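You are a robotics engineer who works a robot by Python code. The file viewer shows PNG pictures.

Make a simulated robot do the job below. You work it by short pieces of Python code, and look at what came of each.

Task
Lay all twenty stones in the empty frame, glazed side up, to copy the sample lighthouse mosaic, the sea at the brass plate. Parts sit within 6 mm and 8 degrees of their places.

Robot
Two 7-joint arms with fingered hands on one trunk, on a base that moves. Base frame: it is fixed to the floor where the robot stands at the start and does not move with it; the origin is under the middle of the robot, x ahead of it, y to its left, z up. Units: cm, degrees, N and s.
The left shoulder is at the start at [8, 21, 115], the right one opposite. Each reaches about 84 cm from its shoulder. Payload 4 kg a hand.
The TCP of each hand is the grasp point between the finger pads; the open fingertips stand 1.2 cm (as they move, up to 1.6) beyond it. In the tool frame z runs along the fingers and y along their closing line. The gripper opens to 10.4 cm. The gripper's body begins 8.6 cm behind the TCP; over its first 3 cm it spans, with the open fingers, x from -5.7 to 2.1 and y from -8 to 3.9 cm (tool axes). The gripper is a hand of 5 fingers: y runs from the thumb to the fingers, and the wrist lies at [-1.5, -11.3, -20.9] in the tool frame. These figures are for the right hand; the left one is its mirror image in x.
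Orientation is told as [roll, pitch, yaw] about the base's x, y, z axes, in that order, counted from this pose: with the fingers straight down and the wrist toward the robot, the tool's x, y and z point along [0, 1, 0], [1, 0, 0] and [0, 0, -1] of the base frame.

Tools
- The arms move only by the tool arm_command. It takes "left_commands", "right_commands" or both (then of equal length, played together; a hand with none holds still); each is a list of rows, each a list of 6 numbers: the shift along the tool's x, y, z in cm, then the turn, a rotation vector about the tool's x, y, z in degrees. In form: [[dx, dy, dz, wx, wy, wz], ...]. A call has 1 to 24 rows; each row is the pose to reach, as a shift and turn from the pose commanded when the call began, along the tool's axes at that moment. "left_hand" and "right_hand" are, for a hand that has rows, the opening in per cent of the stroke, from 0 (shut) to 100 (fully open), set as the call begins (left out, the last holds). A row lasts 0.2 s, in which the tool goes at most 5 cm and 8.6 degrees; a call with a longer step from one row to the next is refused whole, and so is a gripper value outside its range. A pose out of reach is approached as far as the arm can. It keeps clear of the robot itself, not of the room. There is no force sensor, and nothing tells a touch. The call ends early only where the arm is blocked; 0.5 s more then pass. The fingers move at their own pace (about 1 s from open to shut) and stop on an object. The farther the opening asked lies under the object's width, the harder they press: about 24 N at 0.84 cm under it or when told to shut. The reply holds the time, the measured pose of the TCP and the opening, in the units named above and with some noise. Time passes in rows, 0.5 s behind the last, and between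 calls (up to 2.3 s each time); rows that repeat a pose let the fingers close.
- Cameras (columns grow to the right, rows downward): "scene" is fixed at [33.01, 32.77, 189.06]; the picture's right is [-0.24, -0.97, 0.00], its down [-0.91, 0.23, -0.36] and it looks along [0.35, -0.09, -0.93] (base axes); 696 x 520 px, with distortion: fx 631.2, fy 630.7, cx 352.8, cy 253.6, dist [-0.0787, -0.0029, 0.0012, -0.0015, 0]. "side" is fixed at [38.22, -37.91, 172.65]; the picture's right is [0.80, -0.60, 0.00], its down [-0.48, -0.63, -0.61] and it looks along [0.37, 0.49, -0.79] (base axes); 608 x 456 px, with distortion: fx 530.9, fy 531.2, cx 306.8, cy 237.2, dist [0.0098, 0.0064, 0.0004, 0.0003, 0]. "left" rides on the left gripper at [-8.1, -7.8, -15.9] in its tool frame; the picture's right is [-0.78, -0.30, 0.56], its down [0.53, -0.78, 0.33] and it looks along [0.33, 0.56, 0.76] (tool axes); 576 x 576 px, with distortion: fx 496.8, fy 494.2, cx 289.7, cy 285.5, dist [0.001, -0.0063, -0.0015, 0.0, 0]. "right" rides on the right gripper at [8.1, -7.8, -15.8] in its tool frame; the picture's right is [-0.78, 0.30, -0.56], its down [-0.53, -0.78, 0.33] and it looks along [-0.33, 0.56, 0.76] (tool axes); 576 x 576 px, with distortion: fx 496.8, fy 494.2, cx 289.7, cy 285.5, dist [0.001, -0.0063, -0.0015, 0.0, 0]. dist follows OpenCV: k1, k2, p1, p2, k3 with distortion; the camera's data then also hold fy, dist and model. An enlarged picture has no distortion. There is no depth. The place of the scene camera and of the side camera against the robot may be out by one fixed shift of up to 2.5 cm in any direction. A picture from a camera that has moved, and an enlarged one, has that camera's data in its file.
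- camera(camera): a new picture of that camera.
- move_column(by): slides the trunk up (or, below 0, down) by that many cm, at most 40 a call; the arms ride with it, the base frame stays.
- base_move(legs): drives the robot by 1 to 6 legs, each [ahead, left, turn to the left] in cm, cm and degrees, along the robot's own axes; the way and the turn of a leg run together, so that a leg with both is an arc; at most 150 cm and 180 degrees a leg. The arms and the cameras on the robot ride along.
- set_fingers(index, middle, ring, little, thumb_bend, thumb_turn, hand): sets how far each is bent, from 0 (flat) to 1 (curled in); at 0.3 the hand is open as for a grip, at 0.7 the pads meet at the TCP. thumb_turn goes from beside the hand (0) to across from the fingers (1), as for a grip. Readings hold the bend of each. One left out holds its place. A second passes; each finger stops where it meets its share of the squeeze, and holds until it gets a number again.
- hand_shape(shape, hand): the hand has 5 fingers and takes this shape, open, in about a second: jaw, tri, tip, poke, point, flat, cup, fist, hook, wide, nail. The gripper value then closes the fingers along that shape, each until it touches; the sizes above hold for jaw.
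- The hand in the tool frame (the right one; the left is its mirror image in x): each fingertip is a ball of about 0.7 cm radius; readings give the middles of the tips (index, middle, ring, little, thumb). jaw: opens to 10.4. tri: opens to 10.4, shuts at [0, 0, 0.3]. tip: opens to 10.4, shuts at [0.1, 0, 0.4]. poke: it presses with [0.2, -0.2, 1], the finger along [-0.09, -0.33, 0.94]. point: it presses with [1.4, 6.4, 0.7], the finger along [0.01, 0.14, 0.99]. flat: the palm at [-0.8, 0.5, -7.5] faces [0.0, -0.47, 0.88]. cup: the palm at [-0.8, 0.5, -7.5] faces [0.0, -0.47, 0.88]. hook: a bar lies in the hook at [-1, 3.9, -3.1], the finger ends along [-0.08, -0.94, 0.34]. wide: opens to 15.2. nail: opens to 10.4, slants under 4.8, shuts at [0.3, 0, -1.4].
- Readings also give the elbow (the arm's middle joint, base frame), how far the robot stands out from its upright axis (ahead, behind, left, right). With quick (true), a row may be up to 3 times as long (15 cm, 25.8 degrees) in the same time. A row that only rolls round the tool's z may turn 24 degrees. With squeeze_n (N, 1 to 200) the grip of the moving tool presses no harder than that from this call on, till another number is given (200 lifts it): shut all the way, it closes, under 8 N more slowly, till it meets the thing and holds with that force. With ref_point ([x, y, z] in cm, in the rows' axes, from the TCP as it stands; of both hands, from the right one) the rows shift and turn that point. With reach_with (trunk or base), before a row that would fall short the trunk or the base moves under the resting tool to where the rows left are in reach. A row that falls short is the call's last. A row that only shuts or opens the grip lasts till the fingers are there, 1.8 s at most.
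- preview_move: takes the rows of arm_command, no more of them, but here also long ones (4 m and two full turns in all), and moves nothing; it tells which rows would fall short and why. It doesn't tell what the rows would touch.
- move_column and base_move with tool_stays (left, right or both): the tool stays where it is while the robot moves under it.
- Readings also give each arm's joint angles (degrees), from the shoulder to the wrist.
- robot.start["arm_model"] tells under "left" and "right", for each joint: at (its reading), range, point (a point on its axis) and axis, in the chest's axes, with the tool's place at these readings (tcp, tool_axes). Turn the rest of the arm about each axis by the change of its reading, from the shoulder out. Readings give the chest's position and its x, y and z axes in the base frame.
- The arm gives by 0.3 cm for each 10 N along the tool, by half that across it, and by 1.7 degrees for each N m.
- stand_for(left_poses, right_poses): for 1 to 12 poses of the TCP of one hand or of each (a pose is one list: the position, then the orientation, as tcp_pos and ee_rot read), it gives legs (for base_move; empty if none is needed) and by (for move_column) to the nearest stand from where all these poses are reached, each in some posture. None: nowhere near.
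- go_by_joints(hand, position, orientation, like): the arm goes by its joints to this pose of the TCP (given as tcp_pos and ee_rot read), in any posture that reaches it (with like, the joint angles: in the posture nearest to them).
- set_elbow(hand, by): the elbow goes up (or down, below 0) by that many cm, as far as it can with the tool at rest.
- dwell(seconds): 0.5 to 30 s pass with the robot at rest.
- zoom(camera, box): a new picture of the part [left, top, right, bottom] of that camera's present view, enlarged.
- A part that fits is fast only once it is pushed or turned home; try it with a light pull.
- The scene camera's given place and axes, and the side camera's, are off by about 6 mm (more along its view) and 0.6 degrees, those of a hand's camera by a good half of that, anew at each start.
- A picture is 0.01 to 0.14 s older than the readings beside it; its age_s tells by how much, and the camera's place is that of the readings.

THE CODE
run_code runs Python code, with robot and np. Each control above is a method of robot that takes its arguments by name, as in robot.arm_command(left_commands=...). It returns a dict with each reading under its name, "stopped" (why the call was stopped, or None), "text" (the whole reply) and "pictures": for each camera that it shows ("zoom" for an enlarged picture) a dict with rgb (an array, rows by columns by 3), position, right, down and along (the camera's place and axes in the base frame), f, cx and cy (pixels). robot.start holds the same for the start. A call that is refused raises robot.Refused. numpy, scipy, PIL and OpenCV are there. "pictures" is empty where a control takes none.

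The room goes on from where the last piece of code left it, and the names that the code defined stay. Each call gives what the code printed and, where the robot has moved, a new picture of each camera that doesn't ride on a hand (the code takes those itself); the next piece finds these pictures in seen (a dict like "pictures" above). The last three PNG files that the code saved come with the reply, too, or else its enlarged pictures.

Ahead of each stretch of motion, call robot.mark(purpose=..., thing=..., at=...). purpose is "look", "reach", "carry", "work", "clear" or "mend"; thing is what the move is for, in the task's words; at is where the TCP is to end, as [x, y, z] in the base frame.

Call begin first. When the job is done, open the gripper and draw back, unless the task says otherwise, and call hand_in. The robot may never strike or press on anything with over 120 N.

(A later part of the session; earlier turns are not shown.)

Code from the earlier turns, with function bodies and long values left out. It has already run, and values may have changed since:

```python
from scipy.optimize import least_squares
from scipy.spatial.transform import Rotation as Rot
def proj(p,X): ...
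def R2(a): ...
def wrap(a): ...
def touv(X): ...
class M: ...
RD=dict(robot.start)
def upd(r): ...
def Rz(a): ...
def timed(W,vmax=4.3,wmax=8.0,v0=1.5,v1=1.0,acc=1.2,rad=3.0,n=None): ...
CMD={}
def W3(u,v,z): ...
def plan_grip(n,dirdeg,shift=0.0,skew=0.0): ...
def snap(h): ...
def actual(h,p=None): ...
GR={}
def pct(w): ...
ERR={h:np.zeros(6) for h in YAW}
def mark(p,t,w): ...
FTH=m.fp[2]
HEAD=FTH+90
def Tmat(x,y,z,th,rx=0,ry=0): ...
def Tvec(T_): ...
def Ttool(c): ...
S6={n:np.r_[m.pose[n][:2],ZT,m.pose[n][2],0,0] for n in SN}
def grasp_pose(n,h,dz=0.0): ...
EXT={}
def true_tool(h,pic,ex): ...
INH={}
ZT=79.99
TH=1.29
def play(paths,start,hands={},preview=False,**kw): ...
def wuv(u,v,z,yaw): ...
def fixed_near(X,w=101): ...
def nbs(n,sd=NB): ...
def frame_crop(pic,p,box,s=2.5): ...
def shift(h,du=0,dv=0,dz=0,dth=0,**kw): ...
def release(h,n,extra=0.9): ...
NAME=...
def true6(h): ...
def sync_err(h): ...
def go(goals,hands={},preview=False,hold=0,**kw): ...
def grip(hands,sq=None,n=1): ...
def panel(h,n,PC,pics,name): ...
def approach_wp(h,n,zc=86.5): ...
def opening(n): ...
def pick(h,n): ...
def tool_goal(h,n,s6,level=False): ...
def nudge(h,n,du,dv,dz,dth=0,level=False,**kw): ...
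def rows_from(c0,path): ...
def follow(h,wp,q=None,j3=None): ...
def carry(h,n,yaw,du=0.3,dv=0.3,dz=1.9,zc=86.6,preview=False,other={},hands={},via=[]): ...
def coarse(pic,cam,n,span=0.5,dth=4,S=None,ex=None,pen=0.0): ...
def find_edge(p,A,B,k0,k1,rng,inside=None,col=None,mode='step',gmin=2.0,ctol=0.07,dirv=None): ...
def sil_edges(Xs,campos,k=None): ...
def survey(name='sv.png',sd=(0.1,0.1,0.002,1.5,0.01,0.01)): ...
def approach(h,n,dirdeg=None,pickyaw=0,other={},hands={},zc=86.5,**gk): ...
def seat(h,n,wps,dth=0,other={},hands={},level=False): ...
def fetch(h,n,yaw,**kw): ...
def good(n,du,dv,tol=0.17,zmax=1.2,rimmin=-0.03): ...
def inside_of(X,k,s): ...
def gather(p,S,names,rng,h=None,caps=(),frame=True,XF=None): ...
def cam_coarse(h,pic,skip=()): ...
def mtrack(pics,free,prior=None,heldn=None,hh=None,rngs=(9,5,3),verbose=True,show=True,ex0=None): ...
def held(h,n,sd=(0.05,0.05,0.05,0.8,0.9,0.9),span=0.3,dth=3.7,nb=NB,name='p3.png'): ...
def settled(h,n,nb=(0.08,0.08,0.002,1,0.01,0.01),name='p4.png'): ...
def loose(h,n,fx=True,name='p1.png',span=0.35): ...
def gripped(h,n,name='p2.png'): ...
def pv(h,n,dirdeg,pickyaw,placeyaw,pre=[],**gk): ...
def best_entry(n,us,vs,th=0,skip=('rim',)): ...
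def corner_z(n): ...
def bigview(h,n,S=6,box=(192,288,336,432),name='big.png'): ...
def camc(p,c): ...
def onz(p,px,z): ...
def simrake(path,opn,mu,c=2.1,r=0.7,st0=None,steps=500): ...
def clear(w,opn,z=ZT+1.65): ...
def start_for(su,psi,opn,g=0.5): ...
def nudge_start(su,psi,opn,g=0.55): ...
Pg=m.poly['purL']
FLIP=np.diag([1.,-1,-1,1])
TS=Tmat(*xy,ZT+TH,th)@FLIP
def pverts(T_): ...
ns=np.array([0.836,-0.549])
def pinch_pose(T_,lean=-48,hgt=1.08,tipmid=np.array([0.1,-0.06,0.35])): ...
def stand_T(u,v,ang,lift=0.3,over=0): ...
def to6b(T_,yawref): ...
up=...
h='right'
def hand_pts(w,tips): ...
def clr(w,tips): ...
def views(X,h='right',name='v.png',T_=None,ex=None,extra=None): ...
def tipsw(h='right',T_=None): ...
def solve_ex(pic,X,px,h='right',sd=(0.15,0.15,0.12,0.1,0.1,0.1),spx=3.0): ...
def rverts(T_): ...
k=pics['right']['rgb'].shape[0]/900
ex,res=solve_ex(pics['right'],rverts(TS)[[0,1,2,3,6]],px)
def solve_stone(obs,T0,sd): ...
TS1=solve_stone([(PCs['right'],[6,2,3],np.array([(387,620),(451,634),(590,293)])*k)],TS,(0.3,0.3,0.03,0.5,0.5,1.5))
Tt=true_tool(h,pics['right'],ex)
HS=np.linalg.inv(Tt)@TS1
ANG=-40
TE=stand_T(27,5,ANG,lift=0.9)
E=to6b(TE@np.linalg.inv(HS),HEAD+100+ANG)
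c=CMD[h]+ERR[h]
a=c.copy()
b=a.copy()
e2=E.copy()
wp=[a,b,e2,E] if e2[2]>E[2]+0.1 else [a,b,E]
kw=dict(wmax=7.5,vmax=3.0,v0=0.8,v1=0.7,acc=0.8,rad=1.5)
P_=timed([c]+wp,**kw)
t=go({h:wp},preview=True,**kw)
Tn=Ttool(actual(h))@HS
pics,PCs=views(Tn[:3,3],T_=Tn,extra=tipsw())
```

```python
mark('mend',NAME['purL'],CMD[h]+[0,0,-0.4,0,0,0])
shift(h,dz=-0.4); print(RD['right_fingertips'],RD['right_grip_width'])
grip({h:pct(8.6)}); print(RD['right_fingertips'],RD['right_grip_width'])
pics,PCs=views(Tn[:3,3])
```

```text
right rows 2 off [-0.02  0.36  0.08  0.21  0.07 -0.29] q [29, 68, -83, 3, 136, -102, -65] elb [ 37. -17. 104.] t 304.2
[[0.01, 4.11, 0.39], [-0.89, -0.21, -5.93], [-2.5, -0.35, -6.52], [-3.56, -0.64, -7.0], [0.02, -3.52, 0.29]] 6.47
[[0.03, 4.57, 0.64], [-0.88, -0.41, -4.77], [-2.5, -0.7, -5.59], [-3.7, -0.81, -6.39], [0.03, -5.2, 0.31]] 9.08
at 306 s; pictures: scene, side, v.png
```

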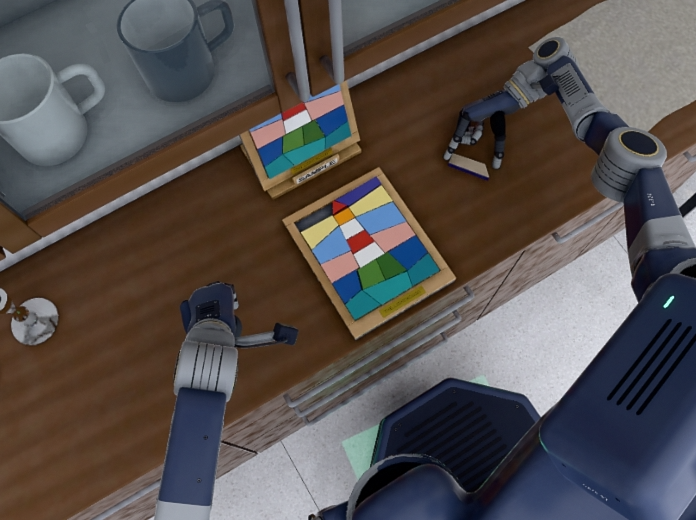

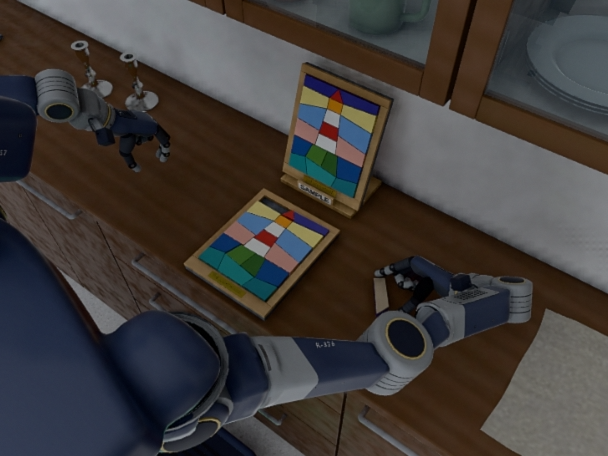

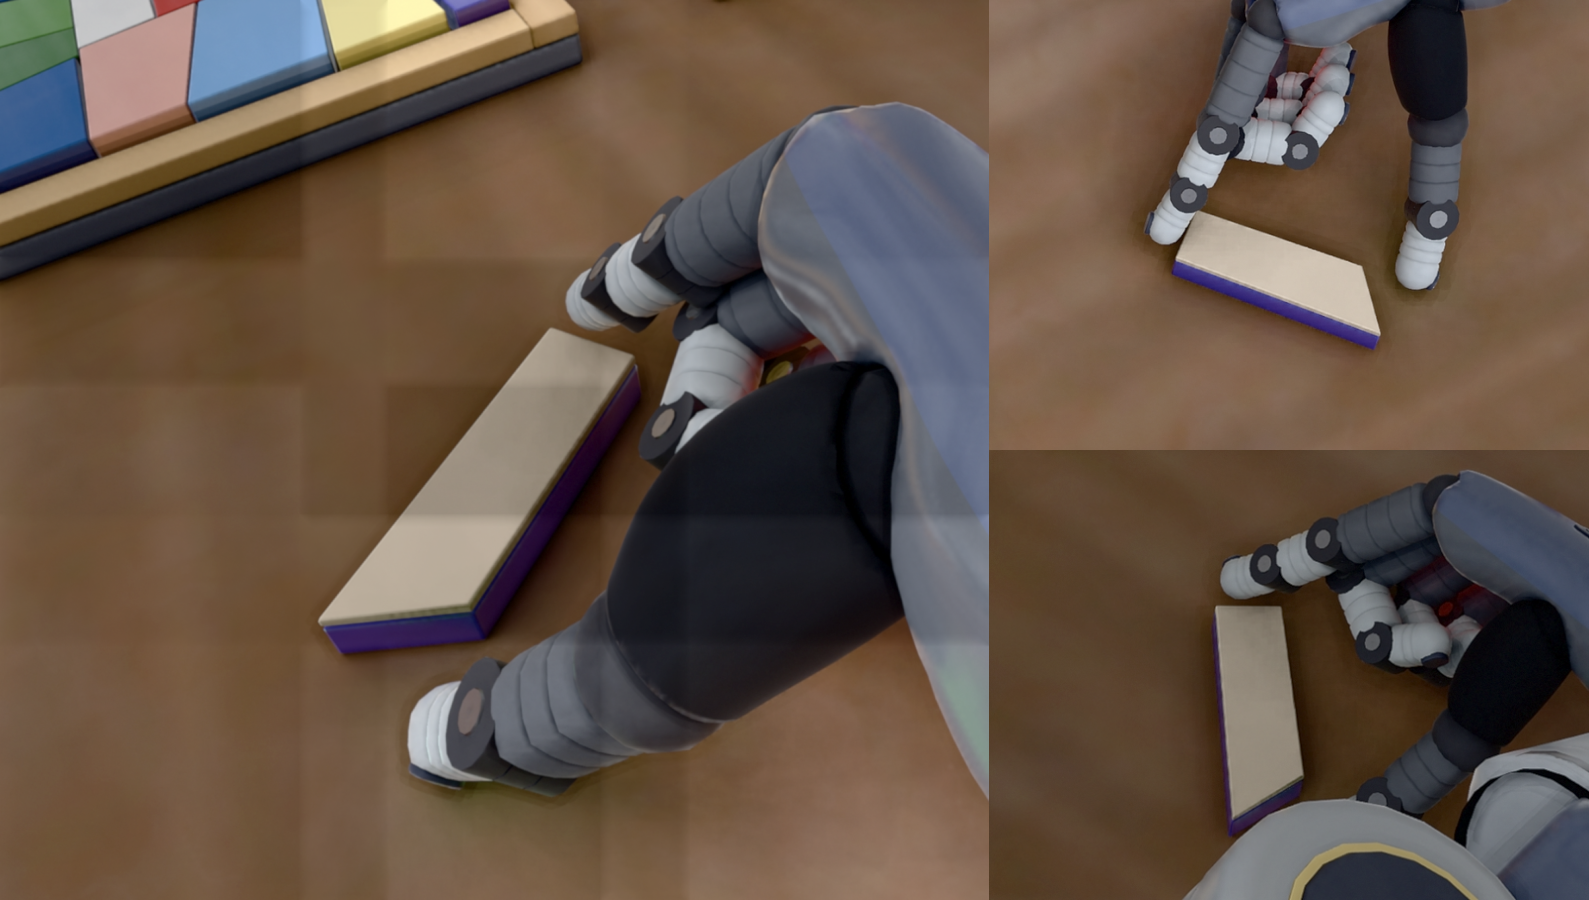

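```python
def pxs(c_,pts):
    P_=np.array(pts,float); H_,W_=pics[c_]['rgb'].shape[:2]
    if c_=='right': return (P_+0.5)*H_/900-0.5
    return (P_-[989,0 if c_=='scene' else 450]+0.5)*[W_/600,H_/450]-0.5
T0=Tmat(*W3(26,4,0)[:2],ZT+TH,FTH-53)@FLIP
TS=solve_stone([(PCs['scene'],[0,1,2,3],pxs('scene',[(1197,211),(1362,267),(1379,335),(1175,260)])),(PCs['side'],[0,1,2,3],pxs('side',[(1281,607),(1303,777),(1232,817),(1216,606)]))],T0,(3,3,0.001,0.01,0.01,20))
print(touv([TS[:3,3]]).round(2),wrap(np.degrees(np.arctan2(TS[1,0],TS[0,0]))-FTH))
ex,res=solve_ex(pics['right'],rverts(TS)[[0,1,2,3]],pxs('right',[(634,356),(474,609),(319,622),(550,328)])); print(ex.round(2),res)
T_=true_tool(h,pics['right'],ex); cur=to6b(T_,CMD[h][3]); ERR[h]=cur-CMD[h]; print('err',ERR[h].round(2))
def tips_in(T_,Ts): tw=tipsw(T_=T_); return ((np.c_[tw,np.ones(2)]@np.linalg.inv(Ts).T)[:,:3]).round(2),(tw[:,2]-ZT).round(2)
print(tips_in(T_,TS), clr(cur,RD['right_fingertips']))
```

```text
stone change [ 0.22  0.02 -0.    0.   -0.   -1.46] res [ 0. -1.  0.  0.  1. -1.  2. -2. -1.  0. -2. -1. -0. -1. -1.  1.]
[[26.05  4.22 81.28]] -54.45761638312648
[ 0.08 -0.14 -0.1  -0.05 -0.   -0.06] [ 4.  2. -7. -2.  2.  0.  3.  1.]
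err [ 0.1   0.04 -0.05 -0.1   0.34 -0.05]
(array([[-4.53,  0.33, -0.45],
       [ 4.87, -2.24,  0.42]]), array([1.74, 0.87])) {'frame': (11.8, 0), 'mosaic': (13.4, 0), 'base': (15.9, 0), 'sample': (15.8, 0), 'counter': (-0.1, 1)}
at 306 s; pictures: none, as the robot has not moved
```

```python
ci=np.array([Pg[0,0]+0.04,0.30]); tt=0.36; ct=Pg[1]+(Pg[2]-Pg[1])*tt-0.04*ns
bi=ci+[-0.6,0]; bt=ct+0.7*ns; yv=(bi-bt)/np.linalg.norm(bi-bt); print('span',np.linalg.norm(bi-bt).round(2),'skew',np.degrees(np.arctan2(yv[1],-yv[0])).round(1),'contact line',np.degrees(np.arctan2((ci-ct)[1],-(ci-ct)[0])).round(1))
TM=np.array([0.03,-0.1,0.42])
PP=pinch_pose(TS,lean=40,hgt=1.05,tipmid=TM); print(touv([PP[:3]]).round(2),PP[3]-HEAD,clr(PP,[[0,5.2,0.5]]+RD['right_fingertips'][1:4]+[[0,-5.6,0.25]]))
HS=np.linalg.inv(Ttool(PP))@TS
def stand_L(u,v,ang,lift=0.1,over=0):
    T_=np.eye(4); T_[:3,:3]=Rz(FTH+ang)@Rot.from_euler('x',270+over,degrees=True).as_matrix(); T_[:3,3]=W3(u,v,0); T_[2,3]+=ZT+lift-rverts(T_)[:,2].min(); return T_
tipsC=[[0,4.2,0.5]]+RD['right_fingertips'][1:4]+[[0,-4.2,0.33]]
for ang in(-54,-35,-15):
    TE=stand_L(26.5,3,ang,over=8); E=to6b(TE@np.linalg.inv(HS),HEAD+90+ang); print(ang,touv([E[:3]]).round(2),(E[3:]-[HEAD,0,0]).round(1),'index/thumb z',[round((Ttool(E)@np.array([0,y,0.42,1]))[2]-ZT,2) for y in(4.1,-4.3)],clr(E,tipsC), hand_pts(E,tipsC)[0][[4,5]].round(1))
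    print(go({h:[PP,up(PP,1.5),up(E,1.3),E]},preview=True))
```

```text
span 8.48 skew 7.4 contact line 5.6
[[26.29  4.78 81.34]] 42.94024637276601 {'frame': (11.1, 0), 'mosaic': (12.7, 0), 'base': (15.0, 0), 'sample': (14.9, 0), 'counter': (0.2, 1)}
-54 [[26.21  3.18 81.71]] [ 39.    8.7 -57.7] index/thumb z [np.float64(0.98), np.float64(2.05)] {'frame': (3.8, 4), 'mosaic': (5.6, 4), 'base': (15.3, 2), 'sample': (15.4, 2), 'counter': (0.1, 0)} [[ 15.5 -14.3  84.5]
 [ 17.8 -14.4  95.4]]
every row is in reach
-35 [[26.17  3.07 81.71]] [ 58.    8.7 -57.7] index/thumb z [np.float64(0.98), np.float64(2.05)] {'frame': (7.6, 9), 'mosaic': (9.0, 9), 'base': (16.6, 2), 'sample': (16.7, 2), 'counter': (0.1, 0)} [[ 21.8 -16.9  84.5]
 [ 24.  -16.3  95.4]]
every row is in reach
-15 [[26.16  2.95 81.71]] [ 78.    8.7 -57.7] index/thumb z [np.float64(0.98), np.float64(2.05)] {'frame': (8.7, 2), 'mosaic': (10.2, 2), 'base': (17.5, 0), 'sample': (17.4, 0), 'counter': (0.1, 0)} [[ 28.9 -17.3  84.5]
 [ 30.7 -16.   95.4]]
every row is in reach
at 306 s; pictures: scene, side
```

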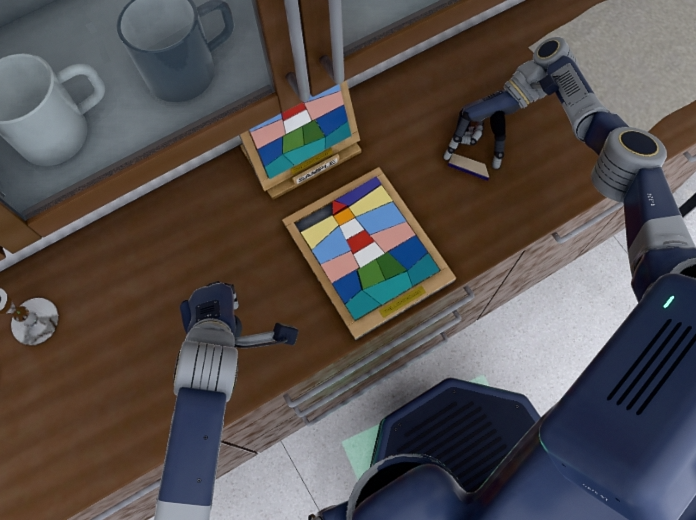

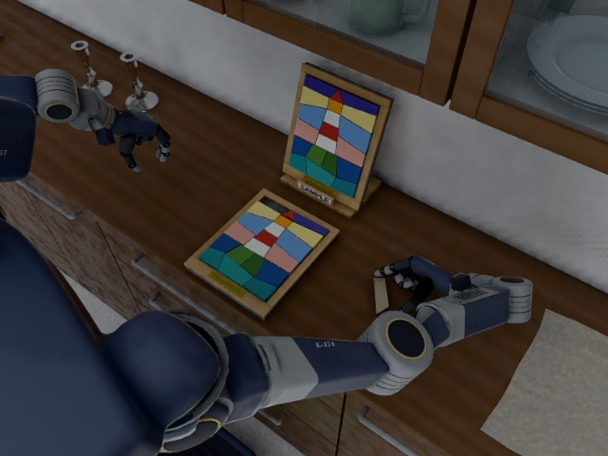

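```python
c=CMD[h]+ERR[h]; mid=(c+PP)/2; mid[2]=max(c[2],PP[2])+0.25
mark('mend',NAME['purL'],PP); go({h:[mid,PP]},hands={h:94},vmax=0.7,v0=0.6,v1=0.35,rad=0.4)
pics,PCs=views(TS[:3,3],T_=TS,ex=ex,extra=tipsw(T_=true_tool(h,snap(h),ex)))
print(tips_in(true_tool(h,snap(h),ex),TS),bi,bt)
```

```text
right rows 2 off [-0.02  0.17  0.12  0.12 -0.39  0.01] q [48, 69, -91, 40, 131, -79, -48] elb [ 44. -23. 105.] t 306.8
(array([[-5.9 ,  0.34,  0.17],
       [ 5.35, -1.11,  0.18]]), array([1.12, 1.11])) [-4.38179027  0.3       ] [ 4.02662069 -0.79174297]
at 307 s; pictures: scene, side, v.png
```

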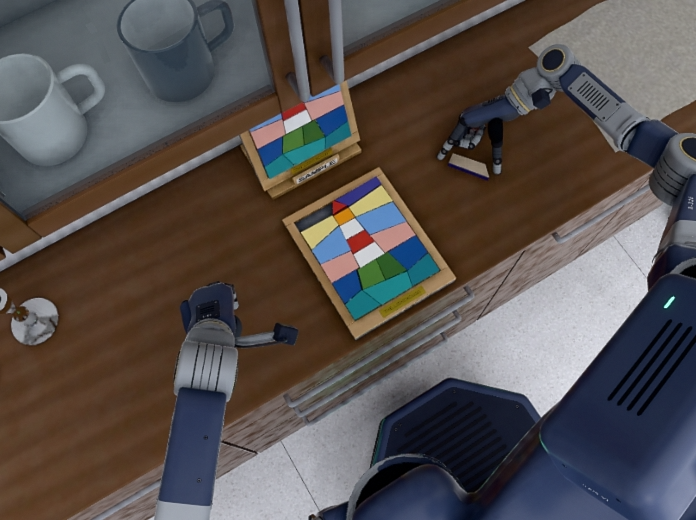

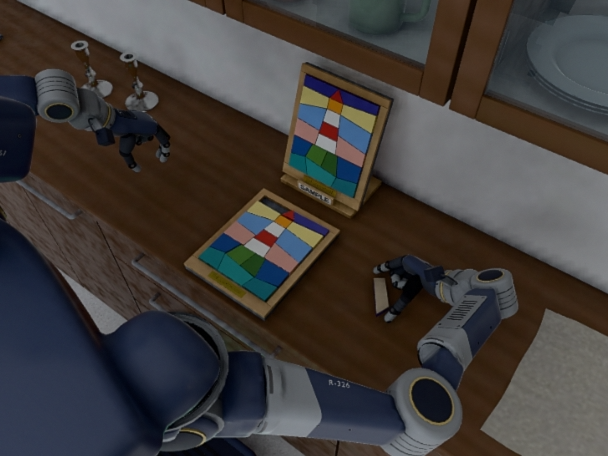

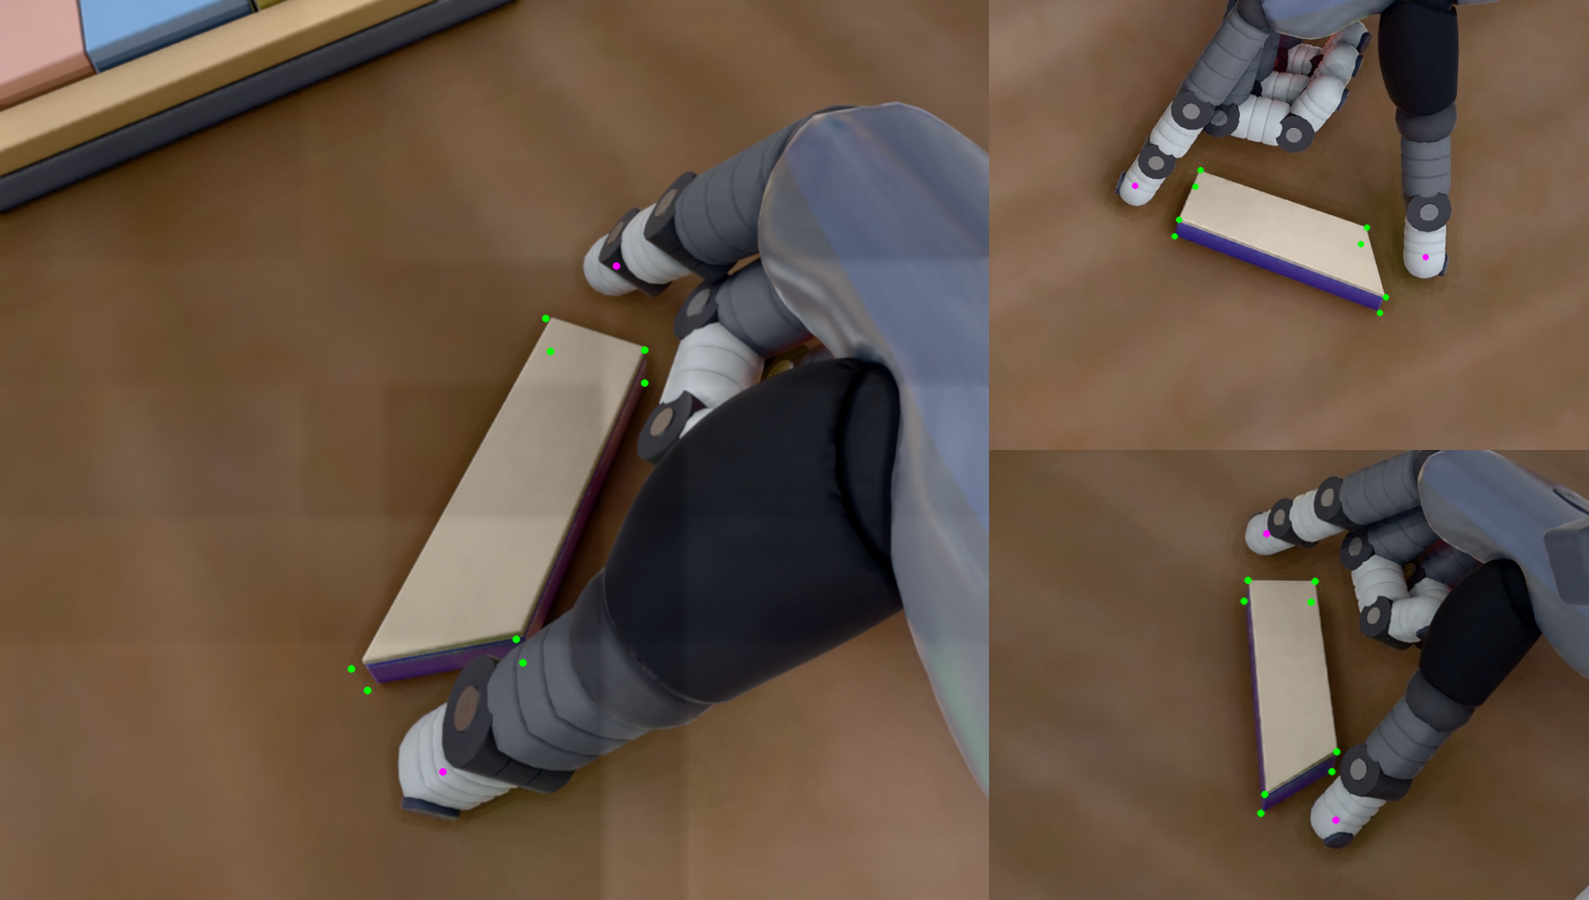

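```python
ex,res=solve_ex(pics['right'],rverts(TS)[[0,1,2,3]],pxs('right',[(646,350),(521,636),(362,660),(552,319)])); print(ex.round(2),res)
T_=true_tool(h,pics['right'],ex); cur=to6b(T_,CMD[h][3]); ERR[h]=cur-CMD[h]; print('err',ERR[h].round(2),tips_in(T_,TS))
HS=np.linalg.inv(T_)@TS
ANG=-25; TE=stand_L(26.5,2.5,ANG,lift=0.12,over=9); E=to6b(TE@np.linalg.inv(HS),HEAD+90+ANG); print(touv([E[:3]]).round(2),(E[3:]-[HEAD,0,0]).round(1),clr(E,tipsC))
a=cur.copy(); a[2]=ZT+2.6; a[5]-=7; b=E.copy(); b[2]=ZT+2.6; b[5]+=5
wp=[a,b,E]; kw=dict(wmax=8.2,vmax=2.0,v0=1.2,v1=0.6,acc=0.8,rad=0.5)
P_=timed([cur]+wp,**kw); print(len(P_),[round(rverts(Ttool(w)@HS)[:,2].min()-ZT,2) for w in P_],[min(v[0] for v in clr(w,tipsC).values()) for w in P_])
t=go({h:wp},preview=True,**kw); print(t)
if 'every row' in t:
    mark('mend',NAME['purL'],E); grip({h:0},sq=7); f0=RD['right_fingertips']
    if 7.5<f0[0][1]-f0[4][1]<9.0:
        r=play({h:timed([CMD[h]]+[w-ERR[h] for w in wp],**kw)},{h:CMD[h].copy()}); f1=RD['right_fingertips']
        grip({h:88}); print(f0[0],f0[4],f1[0],f1[4],RD['right_fingertips'][0],RD['right_fingertips'][4],RD['t'],(actual(h)-E).round(2))
    else: print('odd span',f0)
    pics,PCs=views(TE[:3,3],T_=TE)
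```

```text
[-0.02 -0.18 -0.04 -0.03 -0.    0.01] [ 1. -0. -1. -2.  1.  2. -0.  0.]
err [ 0.06  0.02  0.02  0.02 -0.02 -0.06] (array([[-5.8 ,  0.42,  0.11],
       [ 5.44, -1.04,  0.12]]), array([1.18, 1.17]))
[[26.16  2.43 81.7 ]] [ 68.3   8.8 -58.7] {'frame': (8.4, 9), 'mosaic': (9.8, 9), 'base': (17.6, 0), 'sample': (17.5, 0), 'counter': (0.1, 0)}
14 [np.float64(0.57), np.float64(0.69), np.float64(0.6), np.float64(0.48), np.float64(0.39), np.float64(0.34), np.float64(0.34), np.float64(0.38), np.float64(0.46), np.float64(0.59), np.float64(0.74), np.float64(0.85), np.float64(0.63), np.float64(0.12)] [0.9, 1.2, 1.2, 1.2, 1.1, 1.1, 1.0, 1.0, 0.9, 0.9, 0.9, 0.8, 0.6, 0.1]
every row is in reach
[-0.03, 4.04, 0.42] [0.04, -4.28, 0.35] [-0.02, 3.95, 0.38] [-0.08, -4.25, 0.31] [0.0, 5.35, 0.41] [-0.16, -5.43, 0.21] 313.6 [ 0.05  0.07 -0.05  0.32  0.39  0.41]
at 314 s; pictures: scene, side, v.png
```

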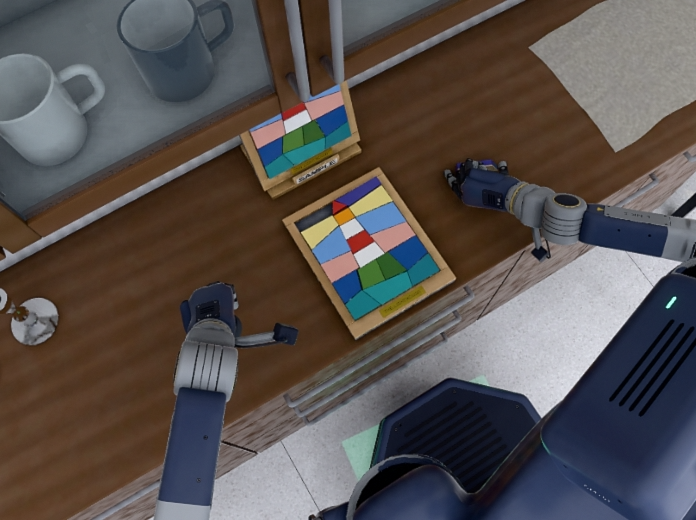

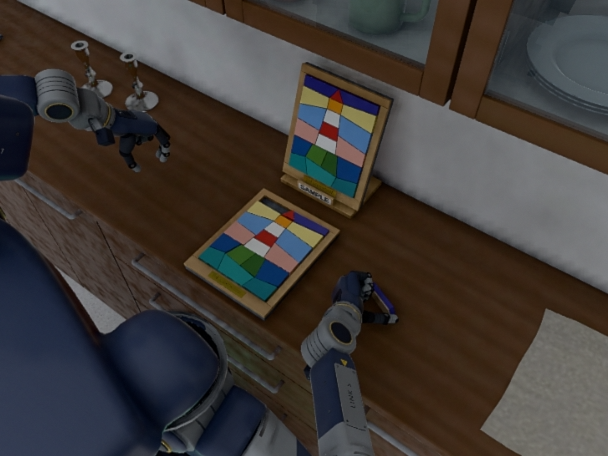

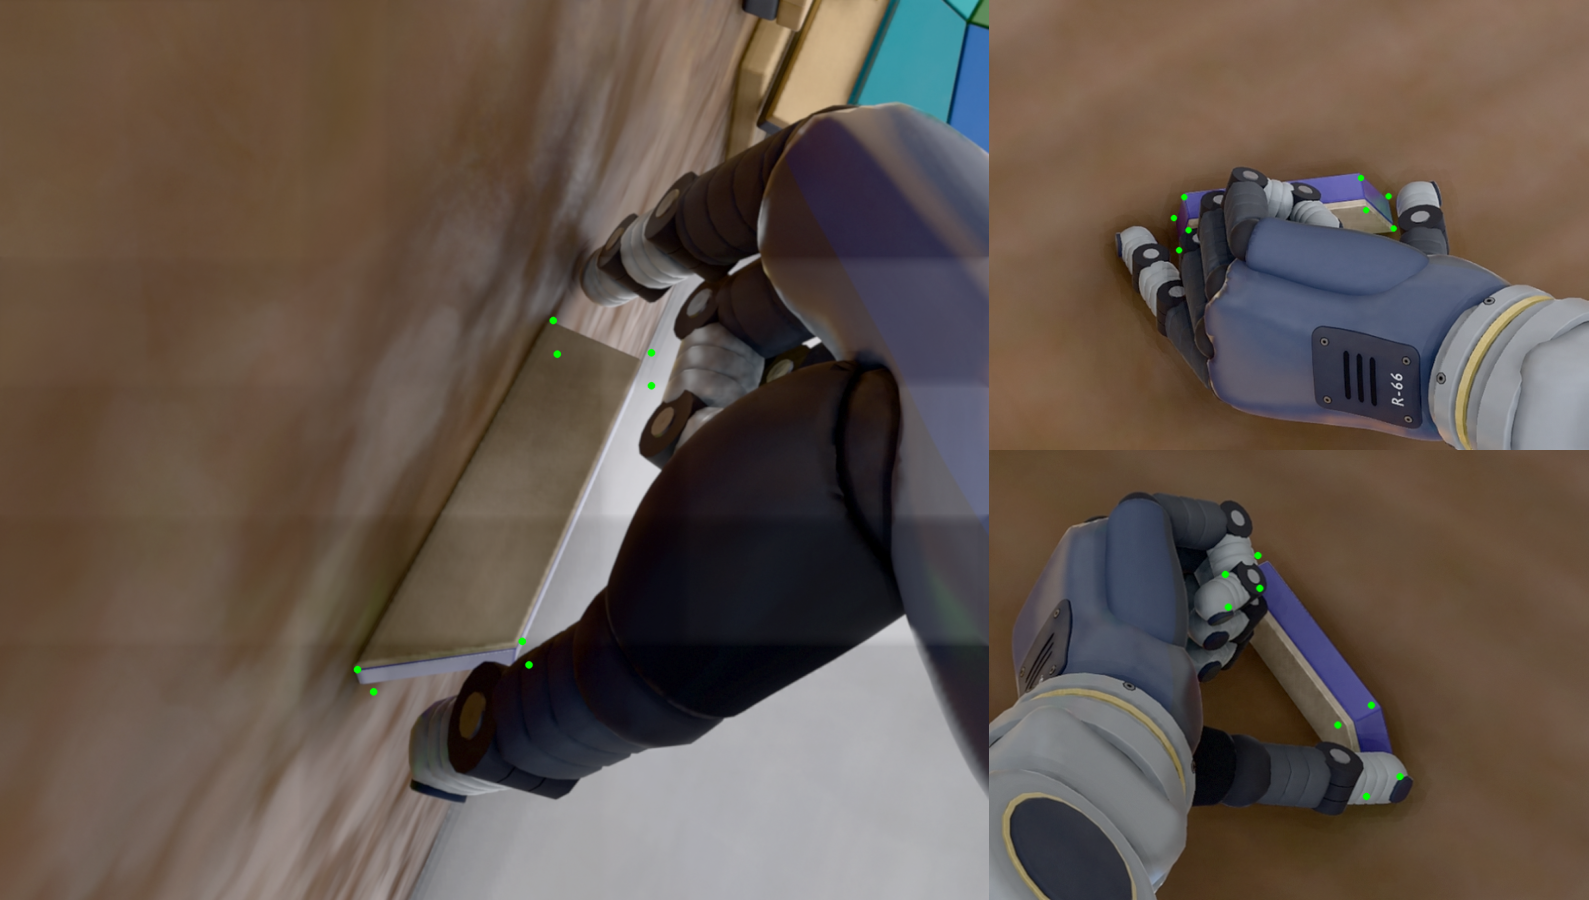

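```python
T0=stand_L(26.5,2.5,ANG,lift=0,over=0)
TS=solve_stone([(PCs['scene'],[5,2,4],pxs('scene',[(1361,174),(1394,230),(1182,193)])),(PCs['side'],[4,5,1],pxs('side',[(1270,562),(1381,709),(1349,721)]))],T0,(1,1,0.001,0.01,0.01,8))
sc=(TS@np.array([0,0,TH/2,1]))[:3]; sa=wrap(np.degrees(np.arctan2(TS[1,0],TS[0,0]))-FTH); scu=touv([sc])[0]; print(scu.round(2),sa)
fv=R2(sa)@[0,1.]; opn=3.9; half=opn/2+0.75
def tipw(y,z): return wuv(*(scu[:2]+fv*(y-half)),ZT+z+0.42,sa)
ERR[h]=np.clip(ERR[h],-0.1,0.1)*[1,1,0.5,0,0,0]; c=CMD[h]+ERR[h]; a=c.copy(); a[2]=ZT+4.9; a[5]+=5
top=tipw(2.0,4.6); b=top.copy(); b[2]+=0.3; b[3]+=4; b[5]-=3
wp=[a,b,top]; kw=dict(wmax=8.3,v0=1.6,v1=1.2,acc=1.6,rad=1.0)
for w in timed([c]+wp,**kw): print((touv([w[:3]])[0]-[0,0,ZT]).round(1),(w[3:]-[HEAD,0,0]).round(0),clr(w,RD['right_fingertips'])['counter'],end='; ')
t=go({h:wp+[tipw(2.0,2.0)]},preview=True,**kw); print(t)
if 'every row' in t:
    mark('mend',NAME['purL'],top); go({h:wp},**kw)
    upd(robot.hand_shape(shape='tri',hand='right')); print(RD['right_fingertips'])
    pics,PCs=views(TS[:3,3],T_=TS,extra=tipsw())
```

```text
stone change [ 0.14 -0.14 -0.   -0.    0.   -0.29] res [-2. -1. -1. -0.  4. -2. -2. -2. -0. -1. -1.  3.]
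[26.95  3.18 81.11] -25.292088374367438
[26.2  2.4  3.4] [ 68.   9. -56.] (1.6, 0); [26.2  2.4  4.4] [ 64.   8. -52.] (2.7, 0); [26.2  2.4  4.7] [ 58.   8. -48.] (3.0, 0); [26.3  2.4  4.8] [ 51.   7. -44.] (3.1, 0); [26.3  2.5  4.9] [ 44.   6. -40.] (3.3, 0); [26.3  2.5  5. ] [ 37.   6. -36.] (3.4, 0); [26.4  2.5  5.1] [ 30.   5. -32.] (3.5, 0); [26.4  2.5  5.1] [ 23.   4. -28.] (3.6, 0); [26.4  2.5  5.1] [ 16.   4. -24.] (3.6, 0); [26.5  2.5  5.2] [  9.   3. -20.] (3.7, 0); [26.5  2.5  5.2] [  2.   2. -16.] (3.8, 0); [26.6  2.5  5.2] [ -4.   2. -12.] (3.9, 0); [26.6  2.5  5.2] [-11.   1.  -8.] (3.9, 0); [26.6  2.5  5.2] [-18.   0.  -5.] (4.0, 0); [26.6  2.5  5.2] [-23.   0.  -2.] (4.0, 0); [26.6  2.5  5. ] [-25.   0.   0.] (3.8, 0); every row is in reach
right rows 16 off [-0.08 -0.04  0.02 -0.05 -0.05 -0.13] q [55, 46, -75, 105, 16, -91, 55] elb [ 41. -30.  94.] t 317.2
[[0.82, 5.53, 0.37], [-0.88, 5.4, 0.49], [-2.46, -0.71, -5.58], [-3.59, -0.8, -6.17], [-0.04, -5.99, 0.09]]
at 318 s; pictures: scene, side, v.png
```

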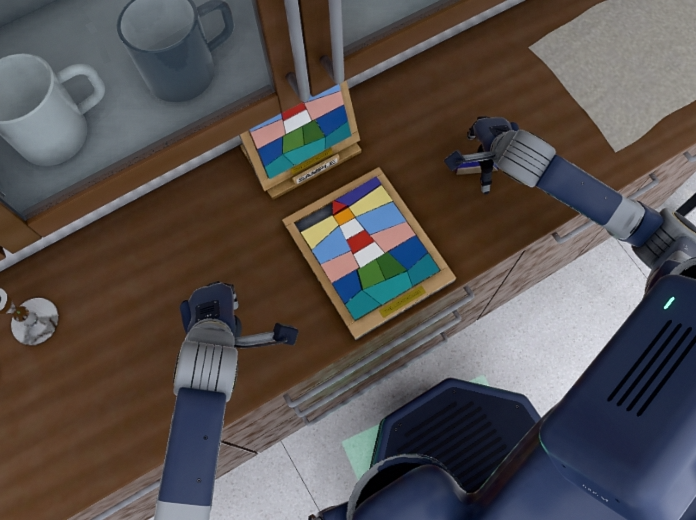

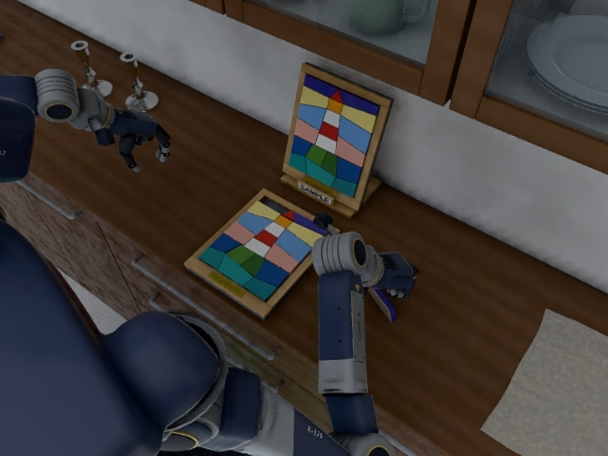

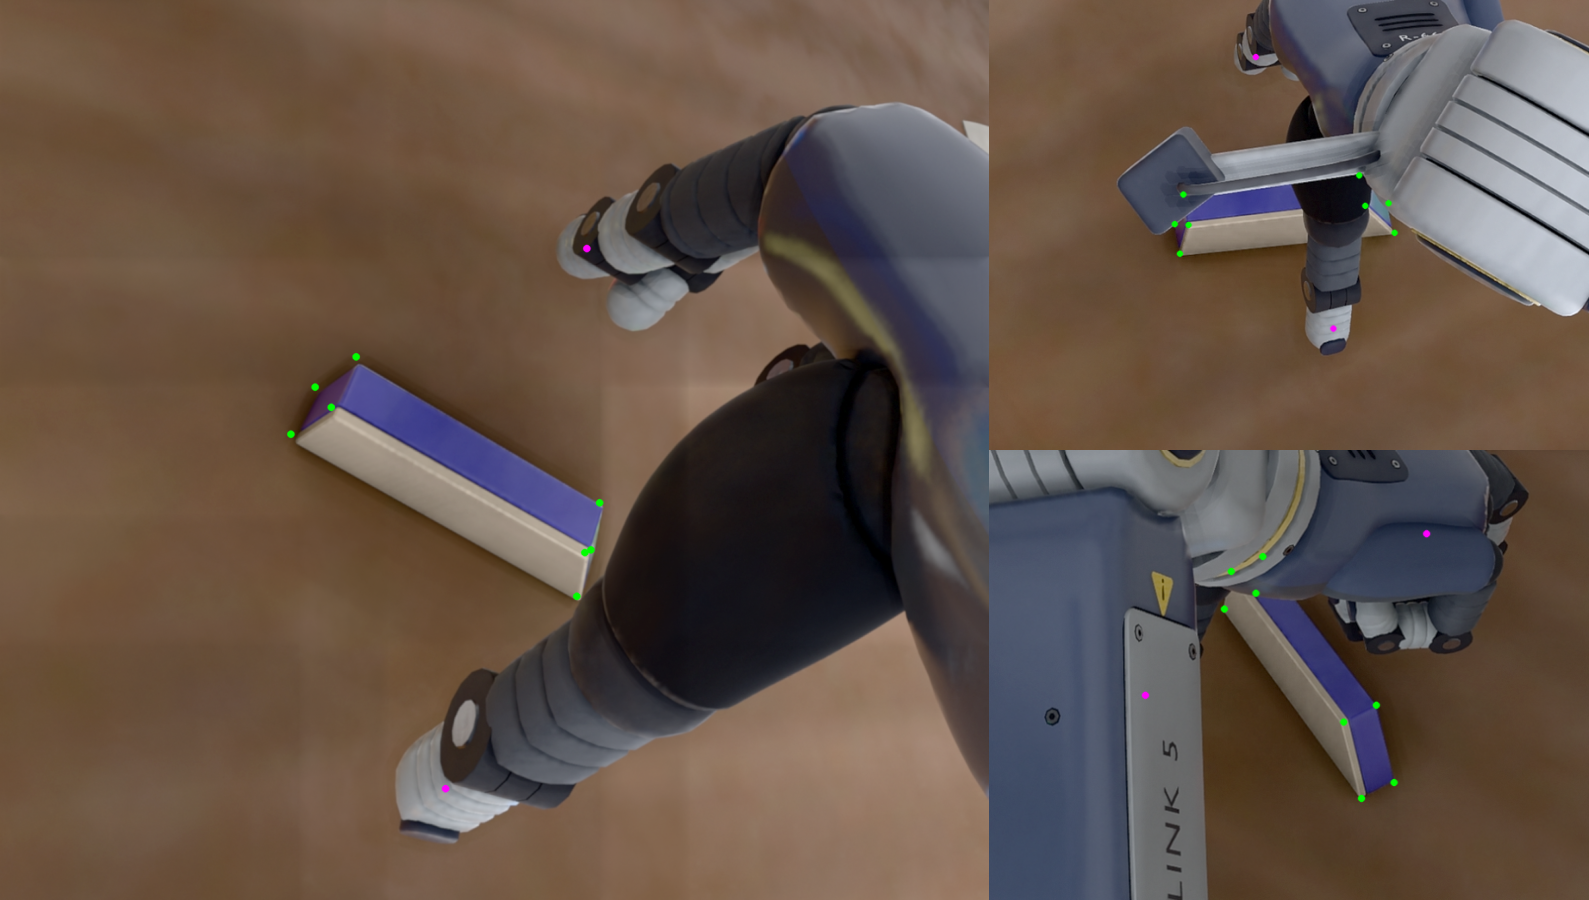

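```python
wp=[tipw(2.0,2.6),tipw(1.85,1.92),tipw(1.3,2.02),tipw(0.3,2.36),tipw(-0.3,2.6)]
kw=dict(vmax=0.7,v0=0.8,v1=0.4,acc=1.0,rad=0.25)
P_=timed([CMD[h]+ERR[h]]+wp,**kw); print(len(P_))
mark('mend',NAME['purL'],wp[-1]); go({h:wp},hands={h:pct(opn)},**kw)
n='purL'; S6[n]=np.r_[W3(*(scu[:2]+fv*(-0.645-1.16)),0)[:2],ZT,FTH+sa,0,0]
pics,PCs=views(S6[n][:3],T_=Tmat(*S6[n]))
```

```text
7
right rows 7 off [ 0.03 -0.05 -0.12 -0.02 -0.11 -0.19] q [59, 41, -81, 108, 12, -90, 56] elb [ 40. -32.  92.] t 320.0
at 320 s; pictures: scene, side, v.png
```

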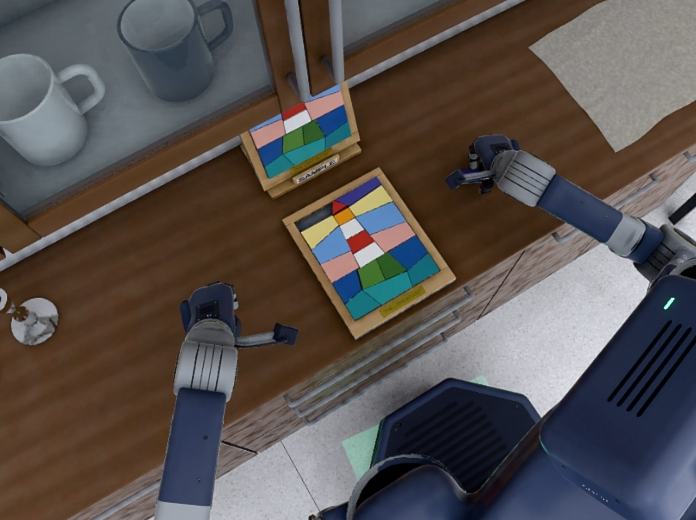

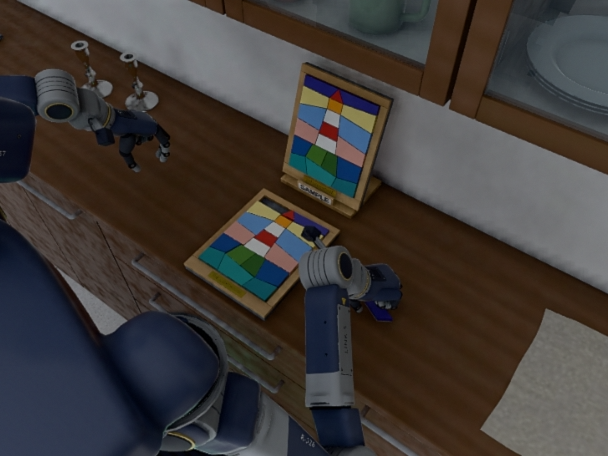

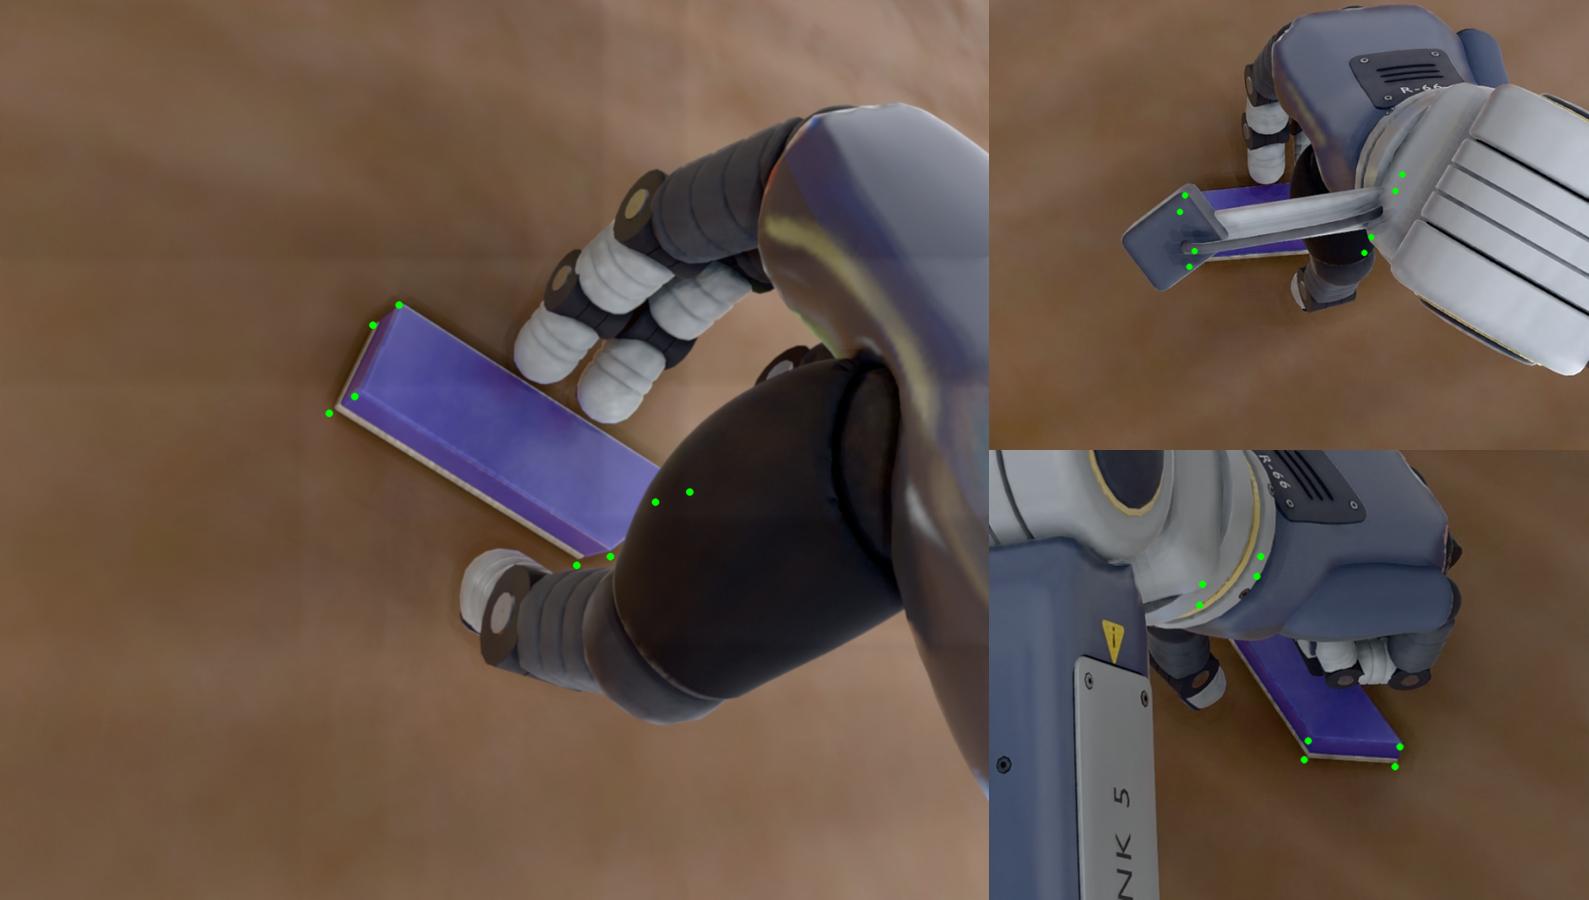

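```python
h='right'; n='purL'; GR[n]=plan_grip(n,0); GR[n]['pickyaw']=-25; GR[n]['zg']=1.66
loose(h,n,name=None)
g=grasp_pose(n,h); mark('reach',NAME[n],g); a=g.copy(); a[2]+=1.05
go({h:[a,g]},vmax=0.8,v0=0.8,v1=0.35,rad=0.5); loose(h,n); print(actual(h)[2]-ZT,EXT[h].round(2))
```

```text
coarse purL 0.83 [ 0.12 -0.06  0.  ]
  right [-0.08  0.11  0.18] purL:58/0.8;  scene  purL:3/0.9;  side  purL:43/0.6;
   purL change [ 0.15 -0.    0.    0.25 -0.    0.  ]
purL tcp over counter 3.08 hand off grasp [-1.32  0.23  1.42 -0.24 -0.13 -0.19]
right rows 4 off [-0.02 -0.04 -0.16 -0.22 -0.03 -0.23] q [59, 41, -80, 105, 11, -87, 56] elb [ 40. -32.  93.] t 321.2
  coarse purL 0.9 [-0.06 -0.03  0.  ]
  right [-0.04  0.1   0.22] purL:54/0.5;  scene  purL:21/0.2;  side  purL:39/0.3;
purL tcp over counter 1.73 hand off grasp [-0.07  0.07  0.07 -0.11 -0.07 -0.23]
1.4964606435435854 [-0.04  0.1   0.22 -0.   -0.04 -0.02]
at 321 s; pictures: scene, side, p1.png
```

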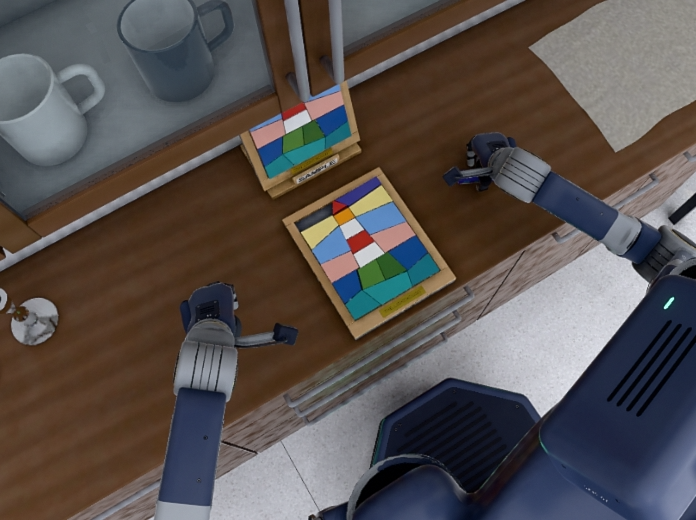

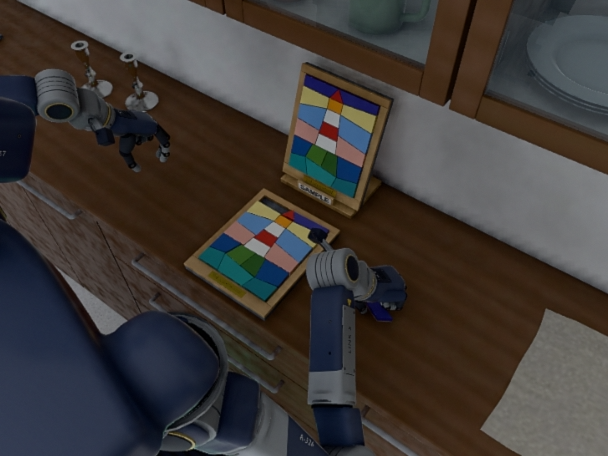

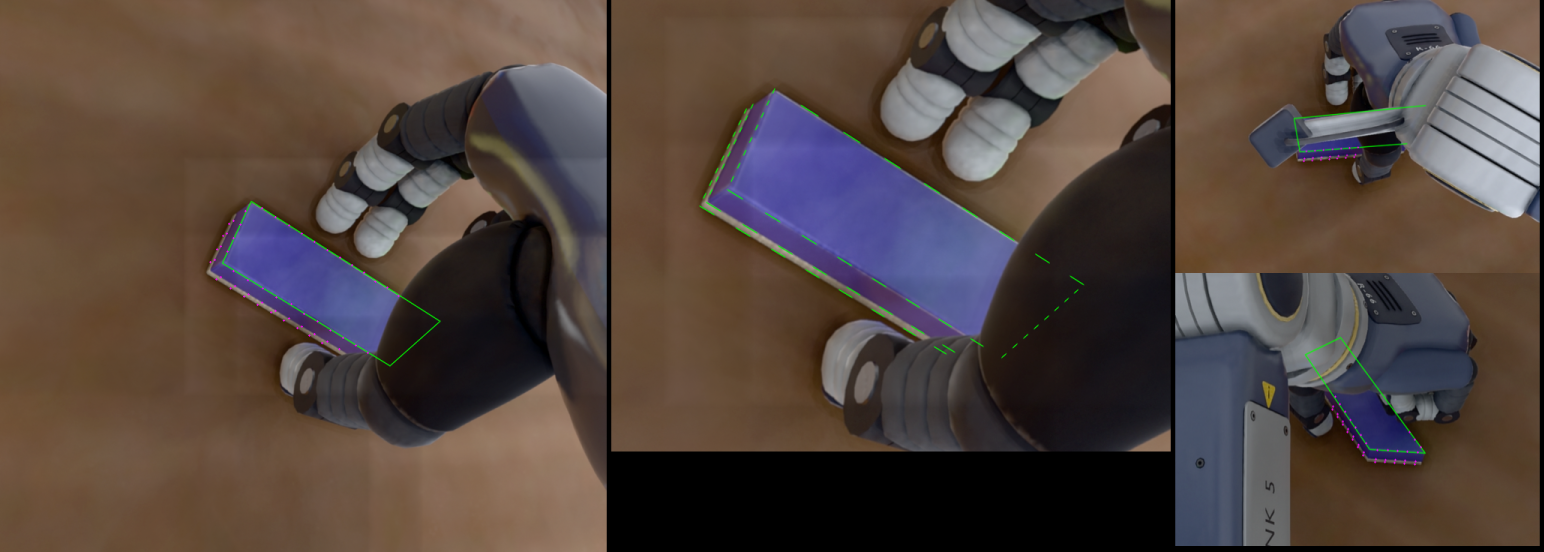

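```python
grip({h:0},sq=8); gripped(h,n); print(Tvec(INH[h]).round(2))
print(carry(h,n,0,du=-0.2,dv=0.35,zc=85.6,preview=True))
```

```text
coarse purL 0.88 [0.03 0.   0.6 ]
  right [-0.04  0.09  0.21] purL:37/0.6;  scene  purL:20/0.2;  side  purL:31/0.3;
purL IN HAND [-0.07  0.03  1.72] tips [[0.76, 1.63, 0.37], [-0.88, 1.56, 0.4], [0.03, -1.9, 0.28]] span-w 1.07
[ -0.07   0.03   1.72 179.84  -0.1    0.05]
(11, 'every row is in reach')
at 323 s; pictures: scene, side, p2.png
```

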